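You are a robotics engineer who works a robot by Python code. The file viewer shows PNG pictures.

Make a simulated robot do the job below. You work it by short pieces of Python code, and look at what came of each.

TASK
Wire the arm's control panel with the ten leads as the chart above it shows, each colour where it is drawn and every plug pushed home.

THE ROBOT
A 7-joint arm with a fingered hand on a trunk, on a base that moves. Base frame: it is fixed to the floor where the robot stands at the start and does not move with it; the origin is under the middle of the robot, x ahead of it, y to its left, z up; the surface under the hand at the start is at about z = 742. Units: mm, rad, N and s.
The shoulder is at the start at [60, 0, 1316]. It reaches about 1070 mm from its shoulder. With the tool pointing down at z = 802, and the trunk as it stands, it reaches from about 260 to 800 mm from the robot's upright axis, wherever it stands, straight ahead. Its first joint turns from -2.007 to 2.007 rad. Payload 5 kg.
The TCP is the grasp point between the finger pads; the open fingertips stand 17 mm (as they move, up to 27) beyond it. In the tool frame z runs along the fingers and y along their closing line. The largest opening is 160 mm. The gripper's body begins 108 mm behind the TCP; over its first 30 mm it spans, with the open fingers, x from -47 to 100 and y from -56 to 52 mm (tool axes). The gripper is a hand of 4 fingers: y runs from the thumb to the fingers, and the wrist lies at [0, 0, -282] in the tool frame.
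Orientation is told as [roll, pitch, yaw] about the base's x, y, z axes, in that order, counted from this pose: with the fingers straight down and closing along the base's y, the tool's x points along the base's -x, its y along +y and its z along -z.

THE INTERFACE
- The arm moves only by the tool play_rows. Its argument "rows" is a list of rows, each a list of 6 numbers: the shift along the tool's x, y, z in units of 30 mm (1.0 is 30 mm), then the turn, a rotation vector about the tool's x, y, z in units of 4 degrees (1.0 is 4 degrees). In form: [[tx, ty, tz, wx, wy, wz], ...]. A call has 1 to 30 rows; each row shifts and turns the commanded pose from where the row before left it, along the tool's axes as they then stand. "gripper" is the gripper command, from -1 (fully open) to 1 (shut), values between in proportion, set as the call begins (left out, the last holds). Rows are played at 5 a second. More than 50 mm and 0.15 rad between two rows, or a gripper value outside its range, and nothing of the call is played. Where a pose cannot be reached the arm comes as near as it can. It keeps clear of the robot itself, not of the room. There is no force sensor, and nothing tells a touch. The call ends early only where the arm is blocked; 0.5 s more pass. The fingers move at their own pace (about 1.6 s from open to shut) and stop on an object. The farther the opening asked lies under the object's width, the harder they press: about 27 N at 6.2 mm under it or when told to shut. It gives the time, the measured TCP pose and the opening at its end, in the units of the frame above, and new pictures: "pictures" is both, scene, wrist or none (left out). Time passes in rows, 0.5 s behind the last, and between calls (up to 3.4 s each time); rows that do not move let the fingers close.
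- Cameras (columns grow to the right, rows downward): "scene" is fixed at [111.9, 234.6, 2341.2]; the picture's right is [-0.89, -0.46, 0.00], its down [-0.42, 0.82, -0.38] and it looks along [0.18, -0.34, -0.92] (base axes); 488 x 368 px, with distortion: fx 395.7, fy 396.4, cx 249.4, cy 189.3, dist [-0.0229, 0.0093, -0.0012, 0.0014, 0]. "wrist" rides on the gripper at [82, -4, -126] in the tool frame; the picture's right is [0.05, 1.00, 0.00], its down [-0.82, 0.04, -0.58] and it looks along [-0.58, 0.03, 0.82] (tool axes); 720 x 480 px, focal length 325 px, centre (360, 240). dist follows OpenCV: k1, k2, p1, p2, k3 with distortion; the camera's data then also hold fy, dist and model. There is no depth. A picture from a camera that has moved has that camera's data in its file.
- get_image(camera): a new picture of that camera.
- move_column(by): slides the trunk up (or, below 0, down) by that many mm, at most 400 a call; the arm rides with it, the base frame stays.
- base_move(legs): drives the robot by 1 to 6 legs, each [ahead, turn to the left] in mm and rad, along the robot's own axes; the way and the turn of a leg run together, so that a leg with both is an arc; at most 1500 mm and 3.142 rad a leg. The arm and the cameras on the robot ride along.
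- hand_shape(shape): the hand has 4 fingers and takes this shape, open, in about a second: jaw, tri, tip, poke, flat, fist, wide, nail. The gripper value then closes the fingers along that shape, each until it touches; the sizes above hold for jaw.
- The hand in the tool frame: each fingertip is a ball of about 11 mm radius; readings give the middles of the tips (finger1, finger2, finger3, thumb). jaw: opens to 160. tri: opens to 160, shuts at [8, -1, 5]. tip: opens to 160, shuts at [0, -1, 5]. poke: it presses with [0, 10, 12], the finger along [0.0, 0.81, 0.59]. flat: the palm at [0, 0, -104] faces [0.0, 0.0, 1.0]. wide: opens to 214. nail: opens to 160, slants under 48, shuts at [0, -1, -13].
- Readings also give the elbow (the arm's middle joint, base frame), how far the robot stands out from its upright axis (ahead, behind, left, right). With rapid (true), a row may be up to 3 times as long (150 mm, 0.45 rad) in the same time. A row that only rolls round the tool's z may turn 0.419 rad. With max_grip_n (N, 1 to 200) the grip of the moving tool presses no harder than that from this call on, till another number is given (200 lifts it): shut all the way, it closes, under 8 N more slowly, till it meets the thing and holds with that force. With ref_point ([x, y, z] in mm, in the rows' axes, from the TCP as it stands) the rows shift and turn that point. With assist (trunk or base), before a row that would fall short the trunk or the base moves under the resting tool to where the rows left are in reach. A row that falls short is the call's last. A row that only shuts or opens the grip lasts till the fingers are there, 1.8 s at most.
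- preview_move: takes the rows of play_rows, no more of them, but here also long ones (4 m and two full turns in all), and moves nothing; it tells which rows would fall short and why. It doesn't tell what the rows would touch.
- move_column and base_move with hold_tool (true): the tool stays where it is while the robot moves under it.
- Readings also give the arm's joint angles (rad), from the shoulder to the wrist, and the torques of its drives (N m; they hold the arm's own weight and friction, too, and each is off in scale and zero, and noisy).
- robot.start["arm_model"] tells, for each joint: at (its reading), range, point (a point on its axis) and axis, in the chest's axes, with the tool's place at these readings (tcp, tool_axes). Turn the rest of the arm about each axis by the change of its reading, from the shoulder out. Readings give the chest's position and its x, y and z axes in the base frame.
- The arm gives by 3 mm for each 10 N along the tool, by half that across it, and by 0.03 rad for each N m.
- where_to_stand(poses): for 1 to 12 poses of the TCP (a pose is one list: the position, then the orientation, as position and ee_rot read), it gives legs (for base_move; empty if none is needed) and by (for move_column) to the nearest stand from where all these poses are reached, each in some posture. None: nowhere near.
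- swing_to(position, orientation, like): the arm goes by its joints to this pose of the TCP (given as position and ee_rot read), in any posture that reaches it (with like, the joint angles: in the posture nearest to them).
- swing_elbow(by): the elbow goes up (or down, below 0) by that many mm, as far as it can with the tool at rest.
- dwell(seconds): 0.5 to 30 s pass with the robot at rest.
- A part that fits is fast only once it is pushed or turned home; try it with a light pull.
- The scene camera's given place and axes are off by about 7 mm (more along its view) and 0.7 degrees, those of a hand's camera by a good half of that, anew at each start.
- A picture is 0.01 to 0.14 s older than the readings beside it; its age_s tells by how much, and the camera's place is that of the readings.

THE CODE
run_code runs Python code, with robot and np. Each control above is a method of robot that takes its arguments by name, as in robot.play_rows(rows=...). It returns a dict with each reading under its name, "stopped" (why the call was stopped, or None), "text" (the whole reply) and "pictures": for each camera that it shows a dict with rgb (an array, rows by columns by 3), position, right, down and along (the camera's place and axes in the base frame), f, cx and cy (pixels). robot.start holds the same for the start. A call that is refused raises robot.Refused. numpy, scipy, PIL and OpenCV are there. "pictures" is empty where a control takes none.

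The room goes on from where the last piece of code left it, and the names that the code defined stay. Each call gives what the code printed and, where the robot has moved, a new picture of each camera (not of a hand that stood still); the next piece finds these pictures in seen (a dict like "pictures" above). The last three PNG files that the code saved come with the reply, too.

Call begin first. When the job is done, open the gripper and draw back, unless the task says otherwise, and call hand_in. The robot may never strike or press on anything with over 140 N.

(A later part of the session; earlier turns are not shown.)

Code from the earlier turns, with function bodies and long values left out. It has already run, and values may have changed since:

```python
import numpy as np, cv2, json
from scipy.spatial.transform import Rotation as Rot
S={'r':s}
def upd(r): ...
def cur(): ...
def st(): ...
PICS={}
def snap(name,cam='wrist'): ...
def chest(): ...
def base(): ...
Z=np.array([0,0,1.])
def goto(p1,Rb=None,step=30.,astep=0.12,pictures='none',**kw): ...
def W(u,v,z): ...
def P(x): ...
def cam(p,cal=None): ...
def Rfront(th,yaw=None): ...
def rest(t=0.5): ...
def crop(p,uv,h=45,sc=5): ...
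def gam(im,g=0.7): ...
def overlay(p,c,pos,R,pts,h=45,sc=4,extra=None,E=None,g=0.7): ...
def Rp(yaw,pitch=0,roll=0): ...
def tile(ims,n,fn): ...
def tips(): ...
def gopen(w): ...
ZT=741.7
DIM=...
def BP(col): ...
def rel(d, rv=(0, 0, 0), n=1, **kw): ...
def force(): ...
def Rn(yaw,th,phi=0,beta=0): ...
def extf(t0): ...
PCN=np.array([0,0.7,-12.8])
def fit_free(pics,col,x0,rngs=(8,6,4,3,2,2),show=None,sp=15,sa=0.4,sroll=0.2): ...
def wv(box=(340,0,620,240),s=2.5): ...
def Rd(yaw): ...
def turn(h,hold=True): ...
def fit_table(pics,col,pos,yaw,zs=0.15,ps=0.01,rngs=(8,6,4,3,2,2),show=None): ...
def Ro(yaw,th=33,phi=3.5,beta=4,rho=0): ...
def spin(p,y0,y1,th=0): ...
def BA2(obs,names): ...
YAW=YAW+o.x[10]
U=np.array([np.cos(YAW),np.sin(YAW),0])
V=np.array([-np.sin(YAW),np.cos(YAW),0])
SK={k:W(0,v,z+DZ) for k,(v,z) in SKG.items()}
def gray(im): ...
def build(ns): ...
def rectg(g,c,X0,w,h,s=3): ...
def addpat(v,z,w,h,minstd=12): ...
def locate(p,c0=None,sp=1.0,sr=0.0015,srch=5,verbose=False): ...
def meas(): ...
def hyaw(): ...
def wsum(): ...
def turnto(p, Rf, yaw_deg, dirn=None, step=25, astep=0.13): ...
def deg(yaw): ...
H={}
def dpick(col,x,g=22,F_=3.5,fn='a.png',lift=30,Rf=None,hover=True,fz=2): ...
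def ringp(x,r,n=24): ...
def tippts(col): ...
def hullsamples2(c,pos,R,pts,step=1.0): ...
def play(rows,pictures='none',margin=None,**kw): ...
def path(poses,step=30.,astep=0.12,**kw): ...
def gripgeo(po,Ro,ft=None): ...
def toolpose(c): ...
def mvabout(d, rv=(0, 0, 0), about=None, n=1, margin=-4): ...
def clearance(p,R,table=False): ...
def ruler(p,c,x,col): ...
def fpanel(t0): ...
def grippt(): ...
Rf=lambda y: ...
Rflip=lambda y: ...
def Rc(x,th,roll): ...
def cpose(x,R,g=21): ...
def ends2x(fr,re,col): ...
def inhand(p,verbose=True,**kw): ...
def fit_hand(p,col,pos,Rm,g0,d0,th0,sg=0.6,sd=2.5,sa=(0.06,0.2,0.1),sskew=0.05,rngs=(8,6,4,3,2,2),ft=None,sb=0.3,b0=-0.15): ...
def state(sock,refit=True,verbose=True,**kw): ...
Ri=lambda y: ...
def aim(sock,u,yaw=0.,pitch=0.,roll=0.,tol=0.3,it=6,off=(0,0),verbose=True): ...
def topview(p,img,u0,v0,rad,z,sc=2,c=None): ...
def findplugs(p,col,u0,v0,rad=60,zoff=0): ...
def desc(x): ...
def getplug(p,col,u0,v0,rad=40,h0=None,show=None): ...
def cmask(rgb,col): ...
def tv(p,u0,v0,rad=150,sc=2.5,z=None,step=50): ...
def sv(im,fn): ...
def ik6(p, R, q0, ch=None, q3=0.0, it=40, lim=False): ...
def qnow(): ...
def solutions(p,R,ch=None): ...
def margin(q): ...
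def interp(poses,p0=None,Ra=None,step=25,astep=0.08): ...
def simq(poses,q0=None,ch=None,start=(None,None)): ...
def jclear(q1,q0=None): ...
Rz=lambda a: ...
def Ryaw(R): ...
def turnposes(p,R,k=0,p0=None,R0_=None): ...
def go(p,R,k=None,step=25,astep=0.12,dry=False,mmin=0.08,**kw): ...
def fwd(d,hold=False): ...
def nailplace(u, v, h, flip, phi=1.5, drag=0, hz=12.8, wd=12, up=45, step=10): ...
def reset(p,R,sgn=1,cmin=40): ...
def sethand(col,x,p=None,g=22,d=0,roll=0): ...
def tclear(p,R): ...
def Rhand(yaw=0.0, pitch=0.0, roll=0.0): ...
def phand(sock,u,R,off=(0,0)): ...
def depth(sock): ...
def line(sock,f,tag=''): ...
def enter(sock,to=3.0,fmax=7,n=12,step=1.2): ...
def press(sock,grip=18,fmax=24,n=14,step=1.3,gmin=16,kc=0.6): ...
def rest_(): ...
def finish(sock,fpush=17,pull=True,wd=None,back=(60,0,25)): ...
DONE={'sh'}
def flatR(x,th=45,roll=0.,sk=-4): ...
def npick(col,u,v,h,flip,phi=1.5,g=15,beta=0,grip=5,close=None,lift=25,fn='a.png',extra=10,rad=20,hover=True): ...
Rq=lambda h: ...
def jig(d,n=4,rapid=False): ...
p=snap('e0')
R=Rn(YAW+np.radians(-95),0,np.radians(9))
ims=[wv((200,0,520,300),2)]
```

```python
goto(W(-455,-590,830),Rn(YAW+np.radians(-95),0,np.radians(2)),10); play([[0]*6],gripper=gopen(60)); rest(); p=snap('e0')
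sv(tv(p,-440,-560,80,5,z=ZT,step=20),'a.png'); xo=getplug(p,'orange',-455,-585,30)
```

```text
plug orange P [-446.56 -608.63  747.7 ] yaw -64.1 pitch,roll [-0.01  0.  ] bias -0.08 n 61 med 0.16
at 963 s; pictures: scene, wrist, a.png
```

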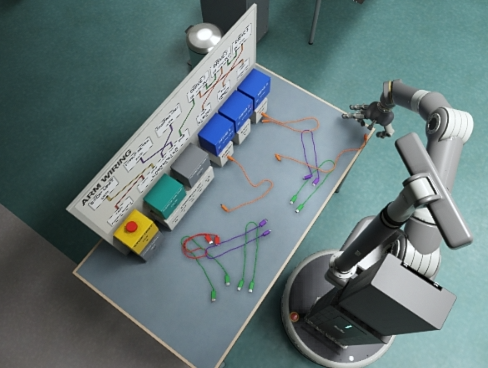

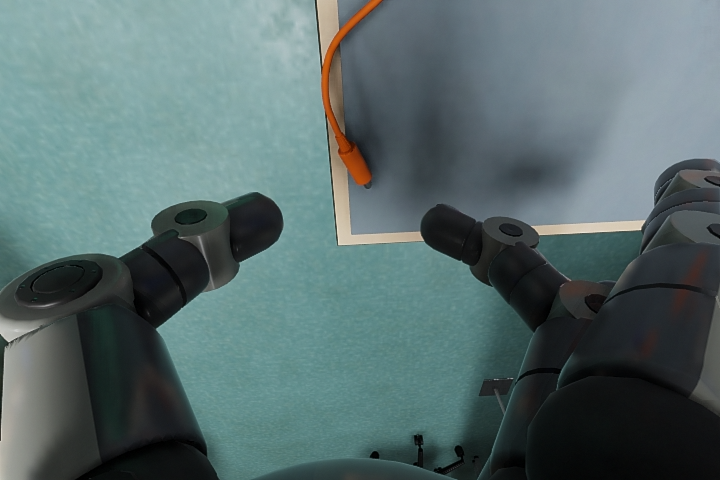

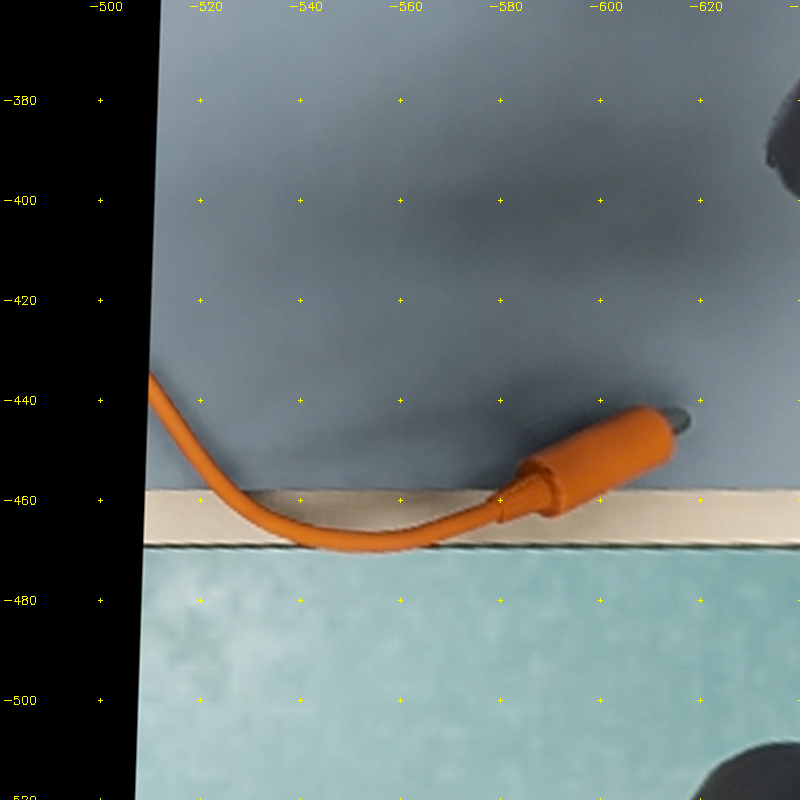

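```python
x=npick('orange',*P(xo[:3])[:2],deg(xo[3]),False,phi=4,g=15,grip=5,lift=10,hover=False)
def nplace(u,v,h,phi=7,drag=0,hz=12.8,up=45,step=10,look=True):
    n=H['nail']; wd=DIM[n['col']][2]
    R=Rn(YAW+np.radians(h+n['beta'])+np.pi*n['flip'],0,np.radians(phi)); a=np.cos(np.radians(h))*U+np.sin(np.radians(h))*V
    pe=W(u,v,ZT+hz)-R@PCN
    go(pe-a*drag+Z*9,R,step=step); t0=force()[1]
    if drag: goto(pe-a*drag*.5+Z*3,R,6)
    goto(pe+Z*.5,R,4); print('tips',(tips()[:,2]-ZT).round(1),extf(t0).round(1))
    i1=wv((240,120,480,300),2.5)
    for w in (wd-3,wd+3,wd+11): play([[0]*6],gripper=gopen(w))
    i2=wv((240,120,480,300),2.5)
    goto(cur()[0]+Z*up,R,10); rest(); p=snap('pl'); i3=cv2.resize(tv(p,u,v,60,3.75,z=ZT,step=20),(450,450))
    sv(np.hstack([i1,i2,i3]),'b.png'); return getplug(p,n['col'],u+n['g']*np.cos(np.radians(h)),v+n['g']*np.sin(np.radians(h)),30)
xo=nplace(-464,-606,-86)
```

```text
plug orange P [-445.98 -607.52  747.7 ] yaw -68.0 pitch,roll [-0.03  0.  ] bias 0.18 n 79 med 0.19
down True [21.6 12.2 19.1 10.4] [0.  0.6 2.4]
held 7.8 [[30.4, 99.8, 2.3], [0.3, 13.0, -10.5], [-30.2, 108.6, -2.0], [0.6, -18.6, -15.0]]
tips [ 9.3 13.4 14.3 12.2] [-0.  -0.5 -0.7]
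plug orange P [-462.76 -619.65  747.7 ] yaw -78.8 pitch,roll [-0.01  0.  ] bias -0.0 n 72 med 0.15
at 980 s; pictures: scene, wrist, a.png, b.png
```

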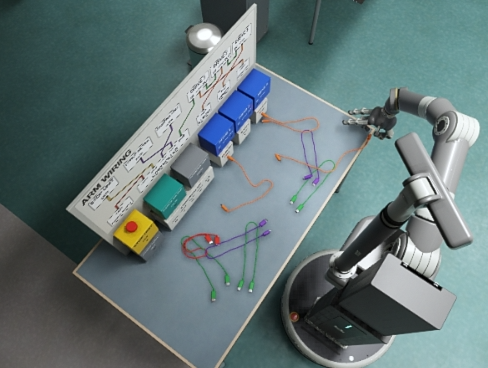

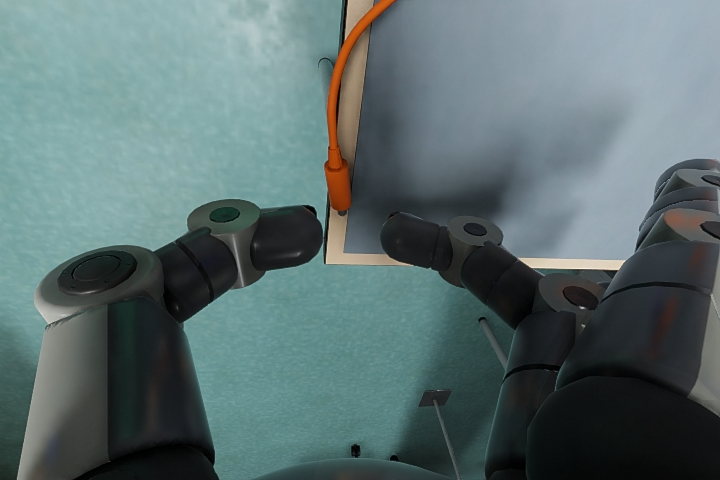

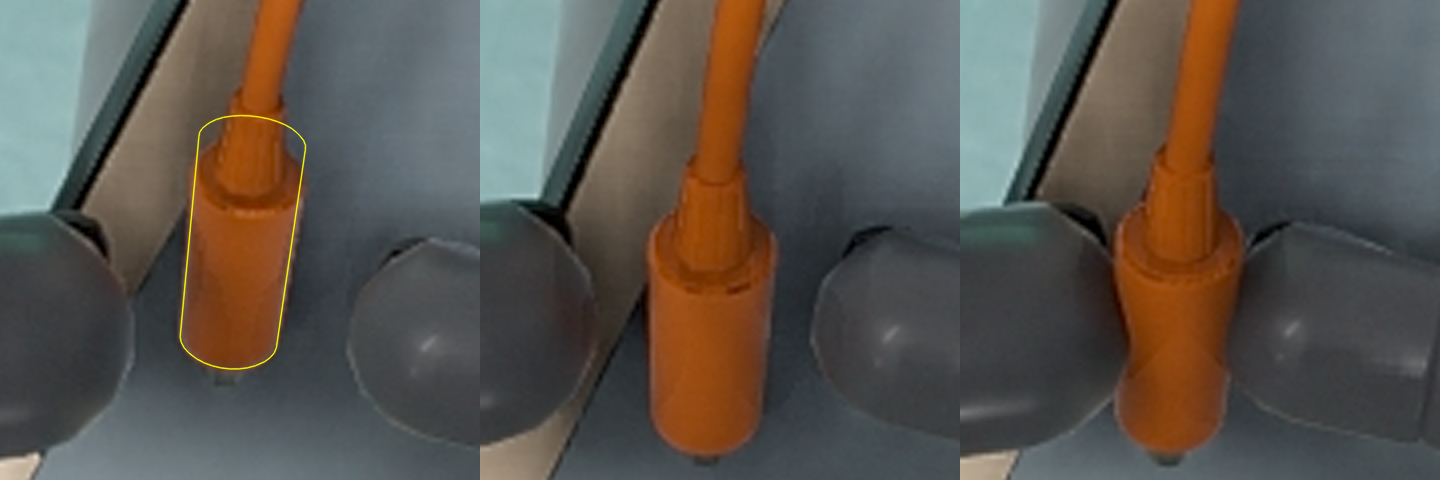

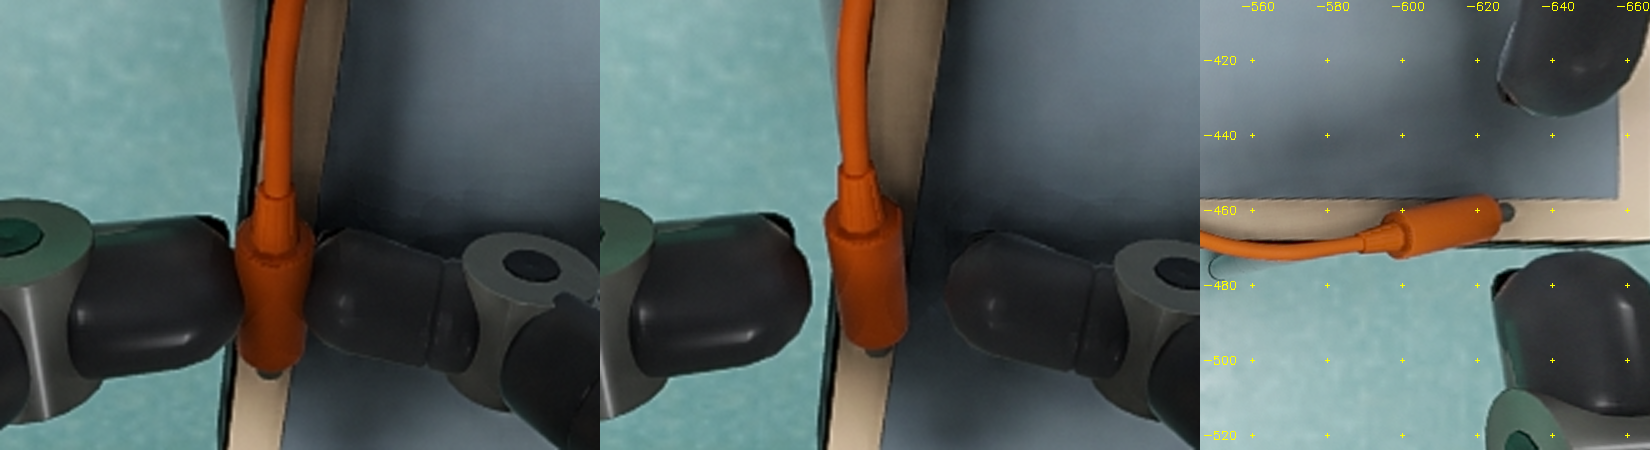

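```python
def eview(col,x,th,roll,sgn=-1,g=23,fn='a.png',rolls=None,up=45):
    wd=DIM[col][2]; x=x.copy(); x0=x.copy(); x0[4:]=0
    if S['r']['shape']!='tip':
        upd(robot.hand_shape(shape='tip'))
    play([[0]*6]*2,gripper=gopen(wd+14),max_grip_n=3)
    pics=[]
    for rl in ((roll+np.sign(roll)*25,roll-np.sign(roll)*22) if rolls is None else rolls):
        R=Rc(x0,th,rl); pv=cpose(x0,R,g)+Z*up*0.6+Rp(x0[3],0,np.radians(rl))[:,2]*up*0.5
        if not pics:
            try: go(pv+Z*50,R)
            except RuntimeError:
                goto(cur()[0]*[1,1,0]+Z*max(cur()[0][2],980),cur()[1]); reset(pv*[1,1,0]+Z*980,R,sgn)
        goto(pv,R,20); rest(); pics.append(snap('v%d'%len(pics)))
    x=fit_free(pics,col,x,rngs=(10,8,6,4,3,2,2),show=fn)
    return x,pics
goto(W(-450,-560,960),Rq(-90))
fwd(120)
reset(W(-450,-600,960),Rc(xo,56,45),-1)
x,pics=eview('orange',xo,56,24)
sv(tv(pics[1],-460,-600,50,6,z=ZT,step=10),'b.png')
```

```text
base [-796.8  -107.14] -91.0 None []
Traceback (most recent call last):
  File "code137", line 18, in <module>
    reset(W(-450,-600,960),Rc(xo,56,45),-1)
    ~~~~~^^^^^^^^^^^^^^^^^^^^^^^^^^^^^^^^^^
  File "code111", line 3, in reset
    sol=solutions(p,R); q=[s for s in sol if s[5]*sgn>0 and margin(s)>0.05][0]
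                          ~~~~~~~~~~~~~~~~~~~~~~~~~~~~~~~~~~~~~~~~~~~~~~~~~^^^
IndexError: list index out of range
at 984 s; pictures: scene, wrist
```

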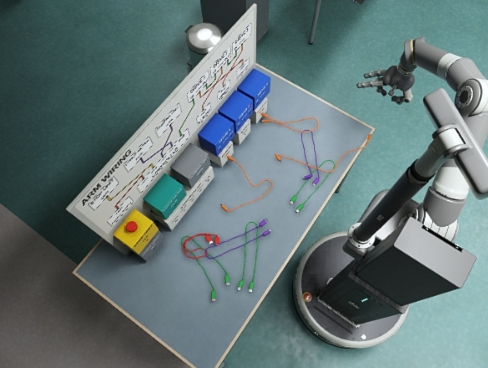

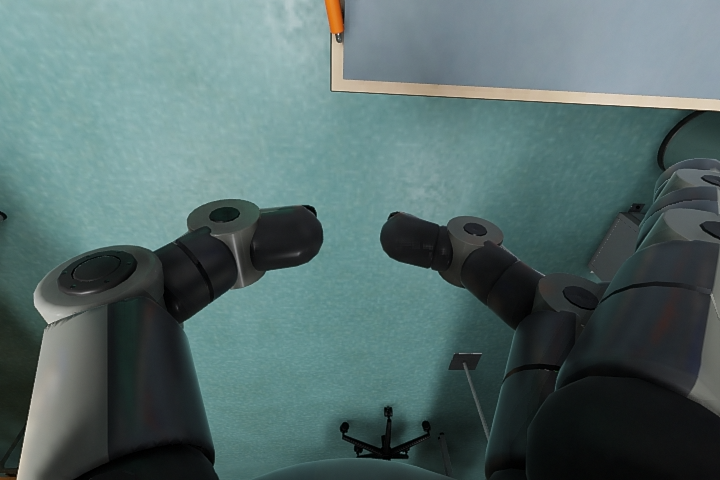

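```python
def chest_at(u,v,h,z=None):
    cp,cR=chest(); b=base(); dR=Rz(YAW+np.radians(h)-b[2]); o=dR@(cp-np.r_[b[:2],0]); w=W(u,v,0)+o
    if z is not None: w[2]=z
    return w,dR@cR
for vb in (-107,0,80):
    ch=chest_at(-797,vb,-90)
    print(vb)
    for p_,R_ in [(W(-465,-597,750),Rc(xo,56,24)),(W(-465,-597,800),Rc(xo,56,48)),(W(-450,-600,960),Rc(xo,56,24)),(W(-25,-275,790),Rc(np.array([0,0,0,YAW,0,0]),56,-26))]:
        print('   ',[(s.round(2)) for s in solutions(p_,R_,ch) if s[5]<0])
```

```text
-107
    [array([-0.84,  1.14,  0.  ,  2.23,  0.81, -1.44,  2.55])]
    [array([-0.68,  1.11,  0.  ,  2.33,  0.59, -1.73,  3.03])]
    [array([-0.87,  0.5 ,  0.  ,  2.46,  0.8 , -0.98,  2.18])]
    [array([-1.53,  1.17,  0.  ,  1.64,  0.62, -0.89,  1.1 ])]
0
    [array([-0.64,  1.14,  0.  ,  2.03,  0.57, -1.21,  2.37])]
    [array([-0.5 ,  1.09,  0.  ,  2.12,  0.29, -1.42,  2.88])]
    [array([-0.67,  0.58,  0.  ,  2.24,  0.57, -0.81,  2.11])]
    [array([-1.33,  1.19,  0.  ,  1.59,  0.36, -0.83,  1.17])]
80
    [array([-0.54,  1.16,  0.  ,  1.84,  0.42, -1.02,  2.28])]
    [array([-0.42,  1.11,  0.  ,  1.92,  0.12, -1.21,  2.84])]
    [array([-0.56,  0.66,  0.  ,  2.04,  0.42, -0.66,  2.07])]
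    [array([-1.2 ,  1.22,  0.  ,  1.49,  0.16, -0.75,  1.22])]
at 984 s; pictures: none, as the robot has not moved
```

```python
fwd(-80)
reset(W(-450,-600,960),Rc(xo,56,20),-1)
x,pics=eview('orange',xo,56,24,rolls=(-8,36))
sv(tv(pics[1],-460,-600,50,6,z=ZT,step=10),'b.png')
```

```text
base [-793.23  -24.26] -90.8 None []
to [-0.74  0.55  0.    2.28  0.7  -0.83  2.  ] clear (np.float64(160.0), array([-450., -600.,  916.]), array([-364., -574.,  962.]))
pos [63.0, -817.2, 959.1] rot [-0.512, 0.89, 1.172] open 21.8 q [-0.747, 0.548, -0.005, 2.281, 0.693, -0.819, 1.995] t 990.2
plug orange P [-464.17 -618.24  746.87] yaw -78.0 pitch,roll [-16.48   0.  ] n 126 med 0.27 sd [0.1  0.13 0.21] [0.37 0.64 0.06]
at 1000 s; pictures: scene, wrist, a.png, b.png
```

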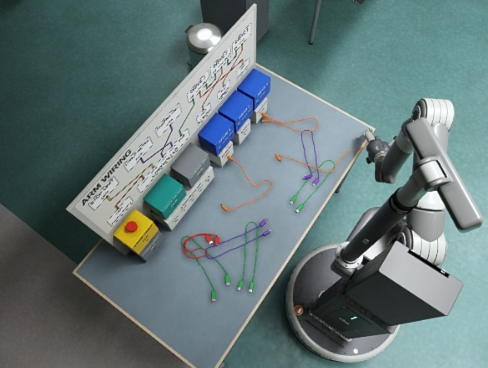

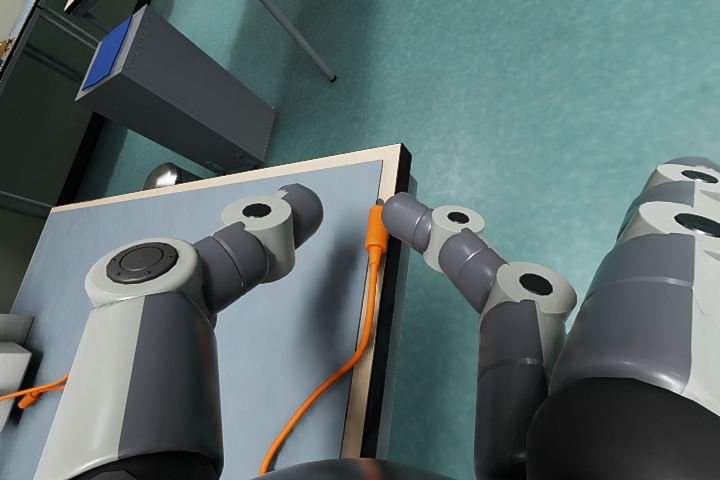

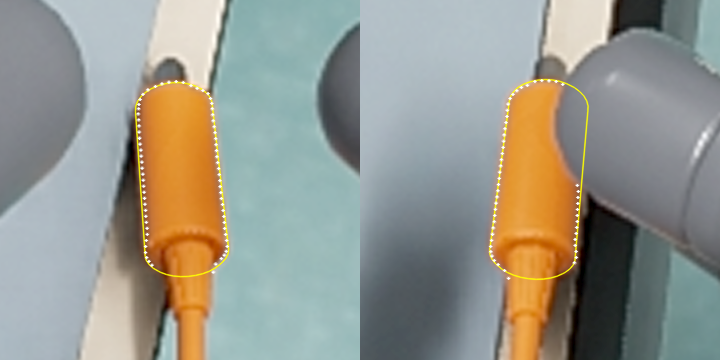

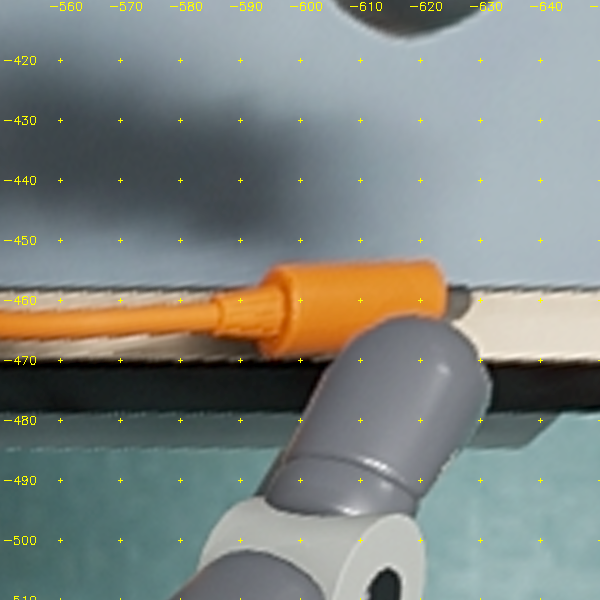

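```python
def egrab(col,x,th,roll,g=23,shift=np.zeros(3),sk=0,out=None,fn='a.png',hold=8,d=0,chk=True):
    y=x.copy(); y[3]+=np.radians(sk); R=Rc(y,th,roll); pg=cpose(x,R,g)+shift; upv=Rp(x[3],0,np.radians(roll/2))[:,2]; wd=DIM[col][2]
    out=-U if out is None else out
    print('table clearance',tclear(pg,R)[[2,6,7,8,10,12,14,15,16,17]])
    goto(pg+upv*30,R,15); goto(pg+upv*14,R,10); rest(); t0=force()[1]; goto(pg+upv*5,R,4); f=extf(t0)
    if np.linalg.norm(f)>6: rel(Z*15); raise RuntimeError('touch %s'%f)
    goto(pg,R,2); rest(); p=snap('e2'); f=extf(t0); print('tips',(tips()[:,2]-ZT).round(1),f.round(1))
    ims=[overlay(p,cam(p),x[:3],Rp(*x[3:6]),BP(col),h=60)]
    if np.linalg.norm(f)>7: rel(Z*15); sv(ims[0],fn); raise RuntimeError('touch %s'%f)
    sethand(col,x,p,g,d,np.radians(roll) if DIM[col][0]=='cyl' else x[5])
    play([[0]*6],gripper=gopen(wd+5),max_grip_n=3)
    r=play([[0]*6]*3,gripper=1,max_grip_n=3); ims.append(gam(crop(snap('e3'),(355,205),60,4))); print(r['opening'],r['fingertips'],extf(t0).round(1))
    rel(Z*6+out*2,n=2); play([[0]*6]*2,gripper=1,max_grip_n=hold); rel(Z*30+out*2,n=3); rest(); p=snap('h0')
    print(S['r']['opening'],S['r']['fingertips'])
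    ims.append(cv2.resize(inhand(p,sg=3,sd=2),(480,480))); tile(ims,3,fn)
egrab('orange',x,60,16,g=23.5)
for roll in (0,-10,-20,-30):
    R=Rhand(roll=roll); pe=phand('wr',9.,R); print(roll,clearance(pe,R),P(pe+R@[30,95,4]),P(pe+R@[-30,95,4]))
```

```text
table clearance [ 72.  93.  59.  80. 110.  77.  77.  44.  23.  58.]
tips [ 17.9   7.1 -20.5  19.2] [-0.3  1.5  2. ]
8.9 [[30.0, 114.6, -7.3], [-0.4, 15.4, 6.3], [-30.4, 113.4, -6.2], [0.2, -17.6, 4.0]] [-0.2 -0.2  0.2]
9.4 [[30.1, 94.9, 5.6], [0.2, 13.6, 5.7], [-30.2, 94.3, 5.2], [-0.2, -16.3, 4.6]]
   in hand: g 20.0 d -1.6 th 48.9 skew -6.3 y -1.0 [123, 76, -0.02, 0.68]
0 (np.float64(0.09995422344670857), np.int64(9), np.int64(4)) [ -12.37 -371.47  813.62] [ -51.57 -369.07  768.25]
-10 (np.float64(0.10267297841874701), np.int64(9), np.int64(4)) [ -12.37 -365.51  829.98] [ -51.57 -371.02  784.89]
-20 (np.float64(3.163419093781929), np.int64(9), np.int64(4)) [ -12.37 -356.79  845.06] [ -51.57 -370.06  801.6 ]
-30 (np.float64(12.300027270595077), np.int64(18), np.int64(3)) [ -12.37 -345.6   858.39] [ -51.57 -366.2   817.9 ]
at 1011 s; pictures: scene, wrist, a.png
```

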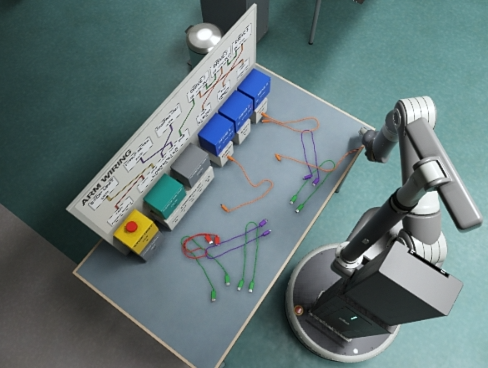

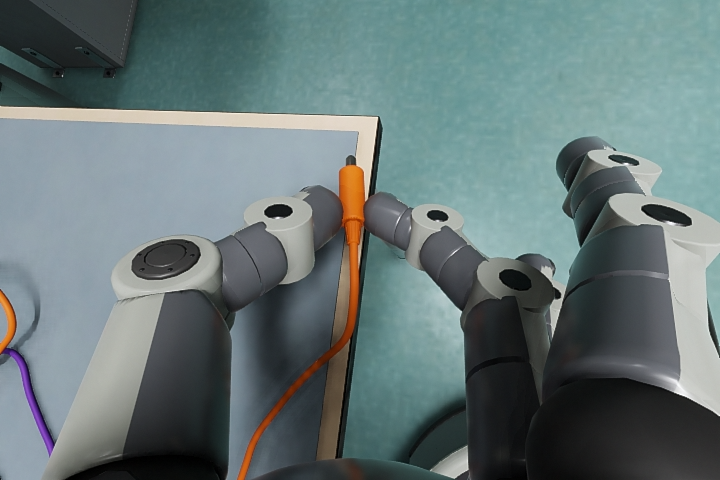

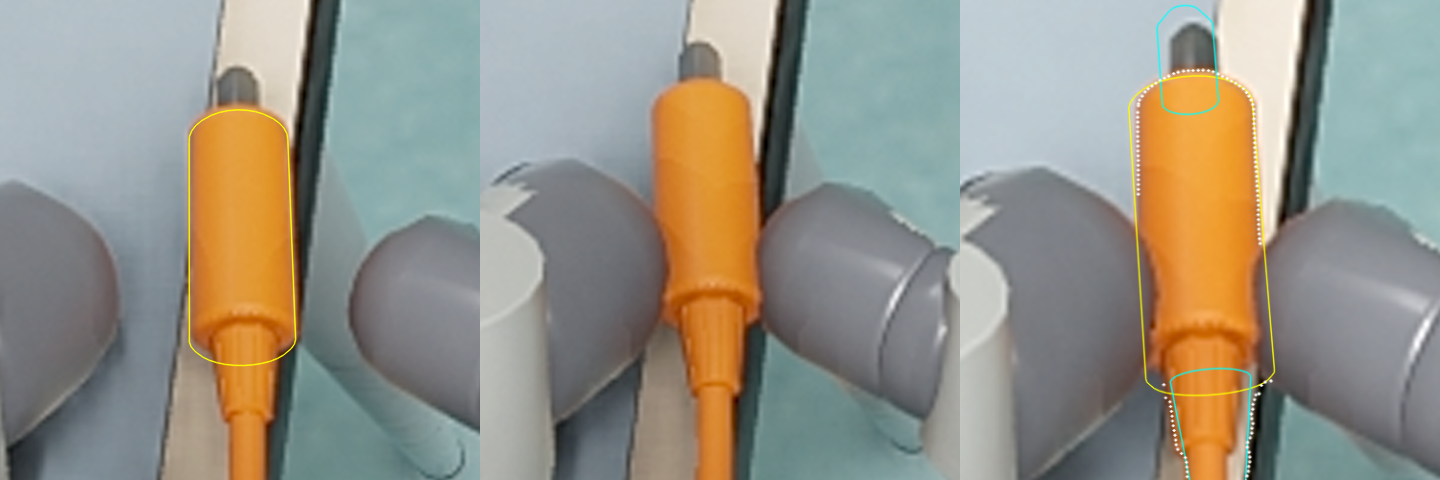

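```python
def seed(col,g,th,skew=0,d=0,roll=0,y=0):
    ft=np.array(S['r']['fingertips'])[[1,3]]; b=np.array([0,ft[:,1].mean()+y,ft[:,2].mean()]); t=np.radians(th)
    Rm=np.array([[np.cos(t),0,np.sin(t)],[0,-1,0],[np.sin(t),0,-np.cos(t)]])@Rot.from_euler('z',-np.radians(skew)).as_matrix()@Rot.from_euler('x',np.radians(roll)).as_matrix()
    return b+Rm@np.array([g,0,-d]),Rm
def refit(p,col,gs=(21,24,27),ths=(54,62,70),skew=-3,d=0,roll=0,sd=1.5):
    out=[]
    for g in gs:
        for th in ths:
            hp,hR=seed(col,g,th,skew,d,roll,y=.7)
            hp,hR,im=fit_hand(p,col,hp,hR,g,d,None,sg=3,sd=sd,sskew=0.15,rngs=(5,3,2,2))
            out.append((H['fit']['med']+0.01*max(0,110-H['fit']['n']),hp,hR,dict(H['fit'])))
    out.sort(key=lambda t:t[0]); print([(round(o[0],2),round(gripgeo(o[1],o[2])[0],1)) for o in out])
    _,hp,hR,_=out[0]; g,dd=gripgeo(hp,hR); H.update(col=col,hp=hp,hR=hR,g=g,d=(d+dd)/2,sg=1.5,sd=1.5)
    return inhand(p,rngs=(3,2,2))
p=PICS['h0']; sv(refit(p,'orange'),'a.png')
for roll in (0,-10,-20,-30):
    R=Rhand(roll=roll); pe=phand('wr',9.,R); print(roll,clearance(pe,R),P(pe+R@[30,95,4]),P(pe+R@[-30,95,4]))
```

```text
[(0.16, np.float64(22.7)), (0.16, np.float64(22.8)), (0.17, np.float64(22.9)), (0.17, np.float64(22.9)), (0.17, np.float64(23.0)), (0.17, np.float64(23.0)), (0.41, np.float64(22.6)), (0.65, np.float64(19.0)), (0.7, np.float64(20.3))]
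   in hand: g 22.8 d 0.0 th 59.2 skew -3.6 y -1.5 [118, 76, -0.2, 0.17]
0 (np.float64(2.4997705229274416), np.int64(9), np.int64(4)) [ -14.93 -371.94  814.37] [ -45.56 -370.17  762.81]
-10 (np.float64(2.4998348016305485), np.int64(9), np.int64(4)) [ -14.93 -365.84  830.8 ] [ -45.56 -373.05  779.71]
-20 (np.float64(5.101757556913515), np.int64(9), np.int64(4)) [ -14.93 -356.98  845.92] [ -45.56 -372.96  796.86]
-30 (np.float64(14.030940496721634), np.int64(9), np.int64(4)) [ -14.93 -345.63  859.27] [ -45.56 -369.88  813.73]
at 1011 s; pictures: a.png
```

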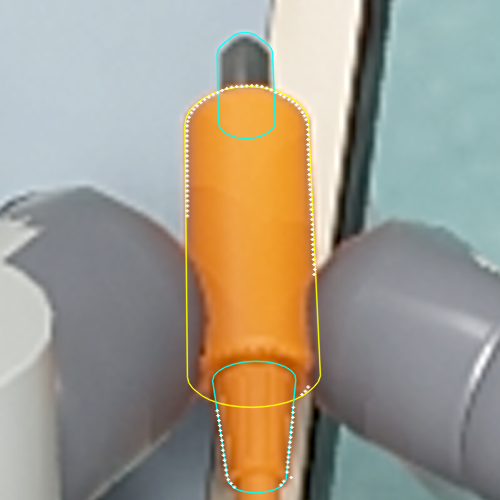

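```python
def carry(sock,roll=0,via=None,lift=70,zv=None):
    rel(Z*lift+U*10,n=4); R=Rhand(roll=roll); s=P(SK[sock])
    for v_ in (via or []): go(W(*v_[:3]),Rhand(yaw=v_[3],roll=roll),step=15,astep=0.08)
    go(W(-200,s[1],s[2]+60 if zv is None else zv),R,step=15,astep=0.08); rest(); p=snap('h1'); inhand(p,rngs=(4,3,2,2))
    if H['fit']['med']>0.3 or H['fit']['n']<60: raise RuntimeError('check plug')
    R=Rhand(roll=roll)
    path([(phand(sock,-60,R)+Z*10,R),(phand(sock,-22,R),R)],step=12); rest(); st()
    return aim(sock,-5,roll=roll,rngs=None) if False else aim(sock,-5,roll=roll)
_inhand=inhand
def inhand(p,verbose=True,**kw):
    kw.setdefault('rngs',(5,3,2,2)); return _inhand(p,verbose,**kw)
im=carry('wr',-26,via=[(-380,-480,870,-50)]); sv(im,'c.png')
d=enter('wr')
```

```text
in hand: g 22.9 d 0.1 th 58.4 skew -3.8 y -1.2 [117, 76, -0.33, 0.19]
pos [493.2, -546.7, 791.6] rot [0.786, 0.897, -2.681] open 9.4 q [-1.581, 1.18, -0.253, 1.737, 0.372, -0.984, 1.548] t 1023.7
tip [-23.39  -0.93   1.69] roll,up,left [-26.1  -0.5  -0.1] idle -35.0 k 16 | g 22.7 d 0.0 th 59.2 skew -3.9 y -1.3 [119, 76, -0.11, 0.12]
tip [-4.21  0.75 -0.13] roll,up,left [-26.1  -0.9  -0.2] idle -15.9 k 16 | g 22.7 d -0.2 th 59.7 skew -4.0 y -1.3 [118, 76, -0.12, 0.13]
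tip [-4.92  0.41 -0.08] roll,up,left [-26.1  -0.7  -0. ] idle -16.4 k 16 | g 22.7 d -0.1 th 59.4 skew -4.0 y -1.3 [119, 76, -0.14, 0.14]
tip [-5.09  0.24  0.01] roll,up,left [-26.1  -0.6   0. ] idle -16.5 k 16 | g 22.6 d -0.1 th 59.2 skew -4.1 y -1.3 [118, 76, -0.13, 0.12]
 dep -3.4 e [-3.2 -0.6 -0.1] ang [-26.1  -0.8  -0.2] idle -15 F [-0.1 -0.5  0.5] | g 22.8 d -0.1 th 59.6 skew -4.0 y -1.3 [118, 0.13
 dep -2.1 e [-2.5  0.3  0.4] ang [-26.1  -0.4   0.1] idle -14 F [ 1.8 -0.8 -1.5] | g 22.7 d -0.1 th 59.2 skew -4.0 y -1.3 [119, 0.13
 dep -0.4 e [-1.   0.2  1. ] ang [-26.1   0.8   1.1] idle -13 F [ 2.3  0.3 -1.7] | g 22.8 d -0.1 th 57.6 skew -4.4 y -1.4 [122, 0.11
 dep 0.4 e [-0.3  0.3  1.3] ang [-26.1   2.2   0.9] idle -12 F [-1.7  0.1  0.8] | g 22.7 d 0.1 th 56.4 skew -3.6 y -1.2 [121,  0.23
 dep 0.7 e [0.1 0.3 1.2] ang [-26.1   2.    0.9] idle -11 F [-3.1  0.8  1.3] | g 22.6 d 0.0 th 56.6 skew -3.7 y -1.3 [121,  0.17
 dep 1.6 e [1.1 0.3 1.1] ang [-26.1   2.5   1.4] idle -10 F [-2.3  0.2 -0.4] | g 22.5 d 0.1 th 55.8 skew -3.9 y -1.3 [122,  0.14
 dep 2.3 e [2.1 0.1 0.7] ang [-26.1   2.6   1.2] idle -9 F [-2.4 -0.5 -0.8] | g 22.4 d 0.1 th 55.8 skew -3.7 y -1.2 [120,  0.14
 dep 2.8 e [2.7 0.1 0.8] ang [-26.1   3.2   1.9] idle -8 F [-2.1 -0.7 -1.7] | g 22.3 d 0.1 th 55.0 skew -4.0 y -1.2 [124,  0.13
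 dep 2.9 e [2.8 0.2 0.8] ang [-26.1   3.4   2. ] idle -8 F [-4.9 -0.4 -0.6] | g 22.3 d 0.0 th 54.7 skew -4.0 y -1.2 [124,  0.12
 dep 3.4 e [3.  0.3 1.2] ang [-26.    3.7   1.3] idle -8 F [-5.9  0.  -0.8] | g 22.6 d 0.0 th 54.8 skew -3.3 y -1.1 [124,  0.17
at 1031 s; pictures: scene, wrist, c.png, a.png
```

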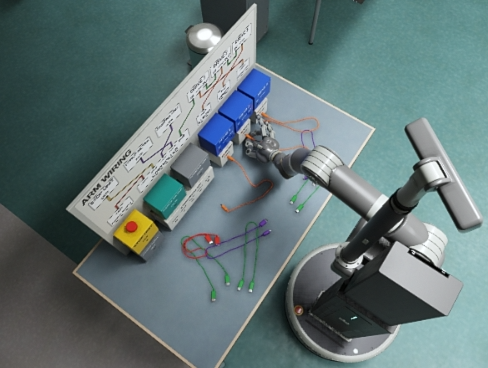

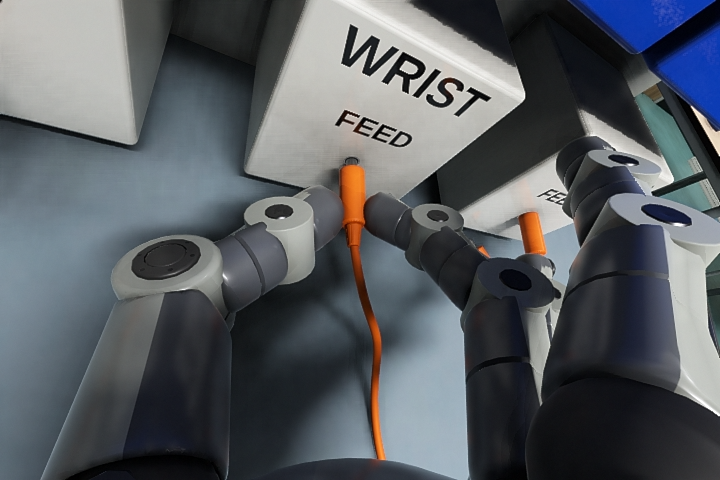

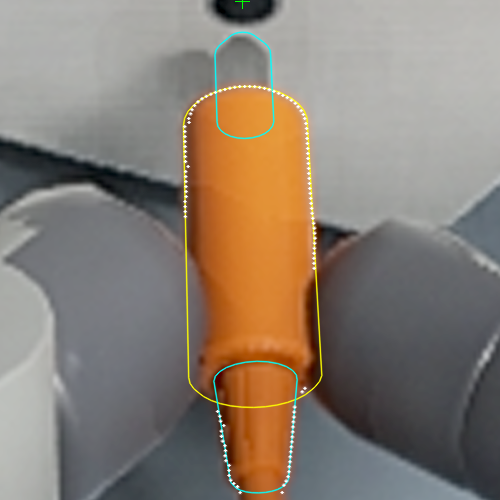

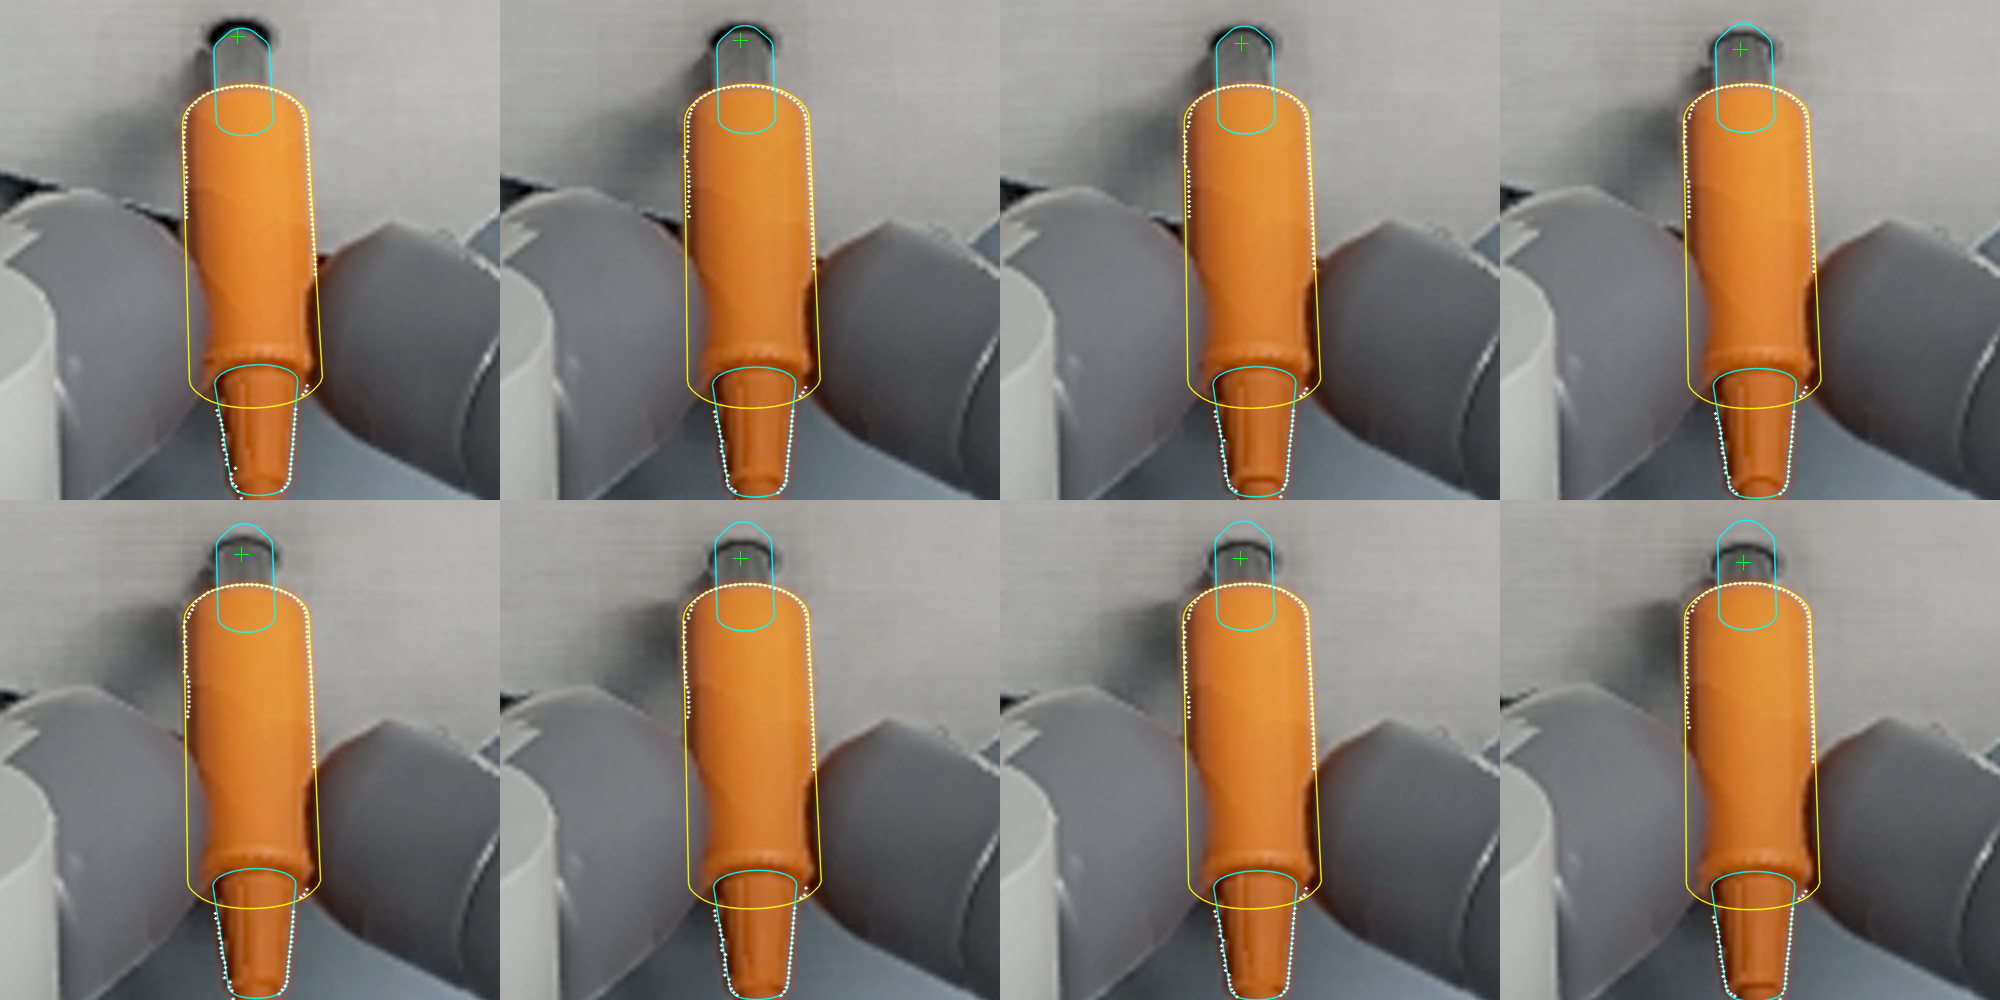

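```python
H['d']=1.2
d=press('wr')
if d>8: finish('wr'); DONE.add('wr')
```

```text
grip dep 3.6 e [3.8 0.1 0.7] ang [-26.1   5.    2.7] idle -8 F [-5.3  0.  -1.3] | g 22.3 d 1.0 th 52.9 skew -4.0 y -0.9 [118,  0.17
 dep 4.0 e [4.1 0.1 0.7] ang [-26.1   4.4   2.3] idle -8 F [-7.5 -0.2 -1.5] | g 22.2 d 1.0 th 53.6 skew -3.9 y -0.8 [118,  0.14
 dep 4.8 e [4.6 0.2 0.8] ang [-26.1   3.2   1.7] idle -7 F [-11.1   0.    0.3] | g 22.6 d 1.0 th 54.9 skew -3.9 y -0.8 [120,  0.13
 dep 6.9 e [6.7 0.1 0.5] ang [-26.1   1.    0.3] idle -5 F [-6.7 -0.8 -1.4] | g 22.5 d 1.0 th 57.4 skew -3.6 y -0.8 [113,  0.1
 dep 7.6 e [7.3 0.1 0.6] ang [-26.    1.4   0.4] idle -4 F [-9.7  0.2  0.5] | g 22.5 d 1.0 th 56.8 skew -3.7 y -0.8 [114,  0.09
 dep 9.1 e [ 9.  -0.   0.4] ang [-26.    0.2   0.3] idle -3 F [-8.9 -0.  -0.5] | g 22.6 d 1.1 th 57.9 skew -4.1 y -0.8 [111,  0.08
push dep 9.3 e [ 9.1 -0.   0.4] ang [-26.    0.7   0.3] idle -2 F [-12.3  -0.1   1.3] | g 22.4 d 1.1 th 57.4 skew -3.9 y -0.8 [113,  0.09
push dep 9.3 e [9.  0.  0.6] ang [-26.    0.8   0. ] idle -2 F [-15.7   1.6   3.1] | g 22.5 d 1.1 th 57.4 skew -3.6 y -0.7 [115,  0.1
push dep 9.3 e [ 9.2 -0.   0.4] ang [-26.    0.9   0.2] idle -2 F [-15.3   0.2   1.4] | g 22.4 d 1.2 th 57.3 skew -3.7 y -0.7 [116,  0.11
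push dep 9.3 e [ 9.1 -0.   0.5] ang [-25.9   1.    0.1] idle -2 F [-18.7   1.4   2.4] | g 22.3 d 1.2 th 57.2 skew -3.5 y -0.6 [115,  0.16
ease dep 9.4 e [9.  0.1 0.6] ang [-26.    0.1  -0.4] idle -3 F [-1.3 -1.7 -2.4] | g 22.6 d 1.1 th 58.5 skew -3.5 y -0.8 [114,  0.12
pull dep 9.5 e [8.9 0.2 0.7] ang [-26.   -0.1  -0.5] idle -3 F [-2.1 -1.1 -0.3] | g 22.7 d 1.1 th 58.7 skew -3.4 y -0.9 [114,  0.1
pull dep 9.5 e [8.9 0.2 0.8] ang [-26.   -0.4  -0.7] idle -3 F [ 4.3 -3.2 -2.4] | g 22.9 d 1.0 th 59.2 skew -3.4 y -1.0 [114,  0.1
re dep 9.4 e [8.9 0.1 0.6] ang [-26.   -0.5  -1. ] idle -3 F [-5.3 -0.8 -0.1] | g 22.9 d 1.0 th 59.3 skew -3.1 y -0.9 [114,  0.1
re dep 9.4 e [9.  0.  0.5] ang [-26.   -0.5  -0.9] idle -3 F [-11.8   0.1   1.4] | g 22.6 d 1.1 th 59.0 skew -3.3 y -0.8 [113,  0.13
ease dep 9.4 e [9.1 0.  0.5] ang [-26.   -0.   -0.7] idle -3 F [-2.9 -1.8 -2.4] | g 22.6 d 1.2 th 58.6 skew -3.3 y -0.8 [113,  0.14
home depth 9.3 under pull 9.52550428823797
at 1043 s; pictures: scene, wrist, b.png
```

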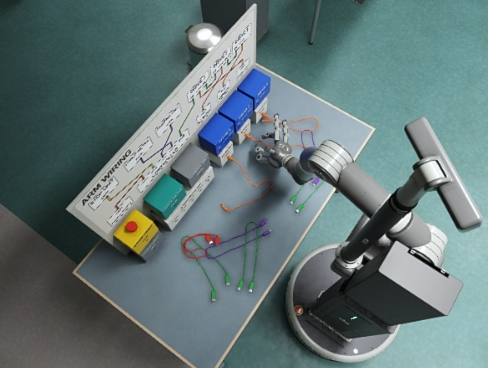

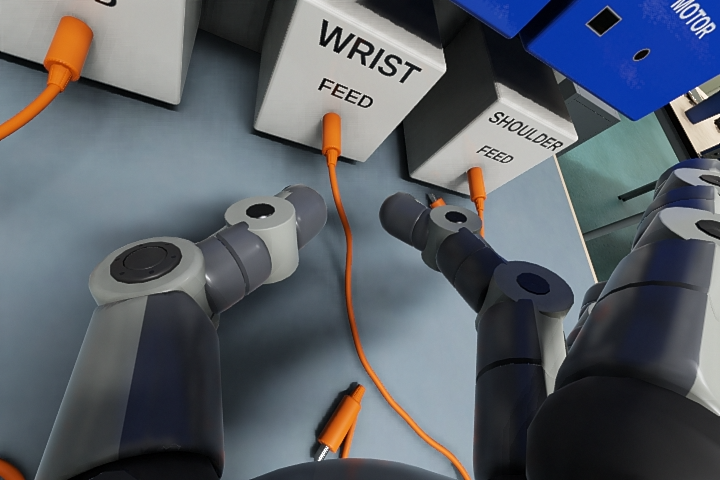

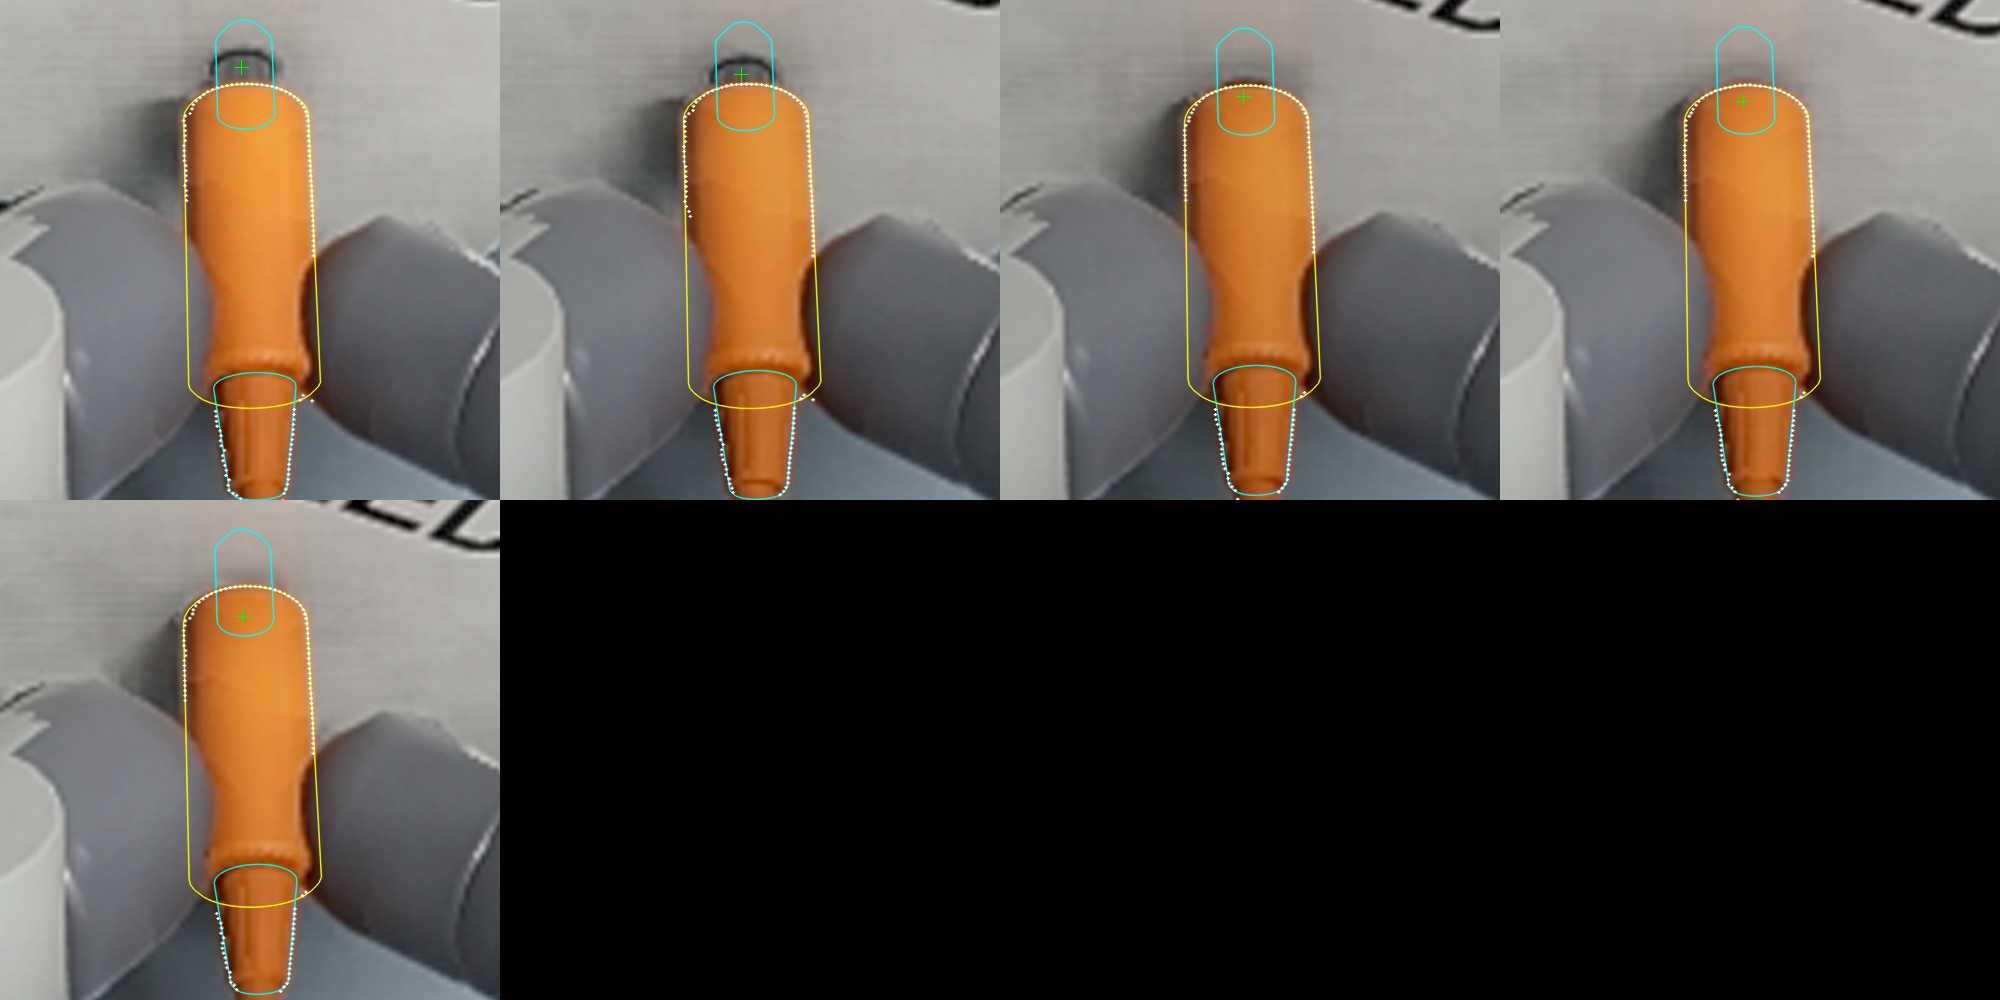

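```python
go(W(-200,-300,960),Rfront(np.radians(45)),gripper=-1); rest(); pR=snap('oR')
fwd(-480); 
go(W(-170,230,900),Rfront(np.radians(45))); rest(); pL=snap('oL'); st()
sv(pR['rgb'],'a.png'); sv(tv(pL,-260,220,170,3.5),'b.png')
```

```text
base [-784.89  450.93] -90.8 None []
pos [451.3, -29.2, 899.3] rot [0.007, 0.788, 3.016] open 159.8 q [-1.23, 0.653, -0.021, 2.114, -0.501, -0.536, 2.028] t 1049.8
at 1050 s; pictures: scene, wrist, a.png, b.png
```

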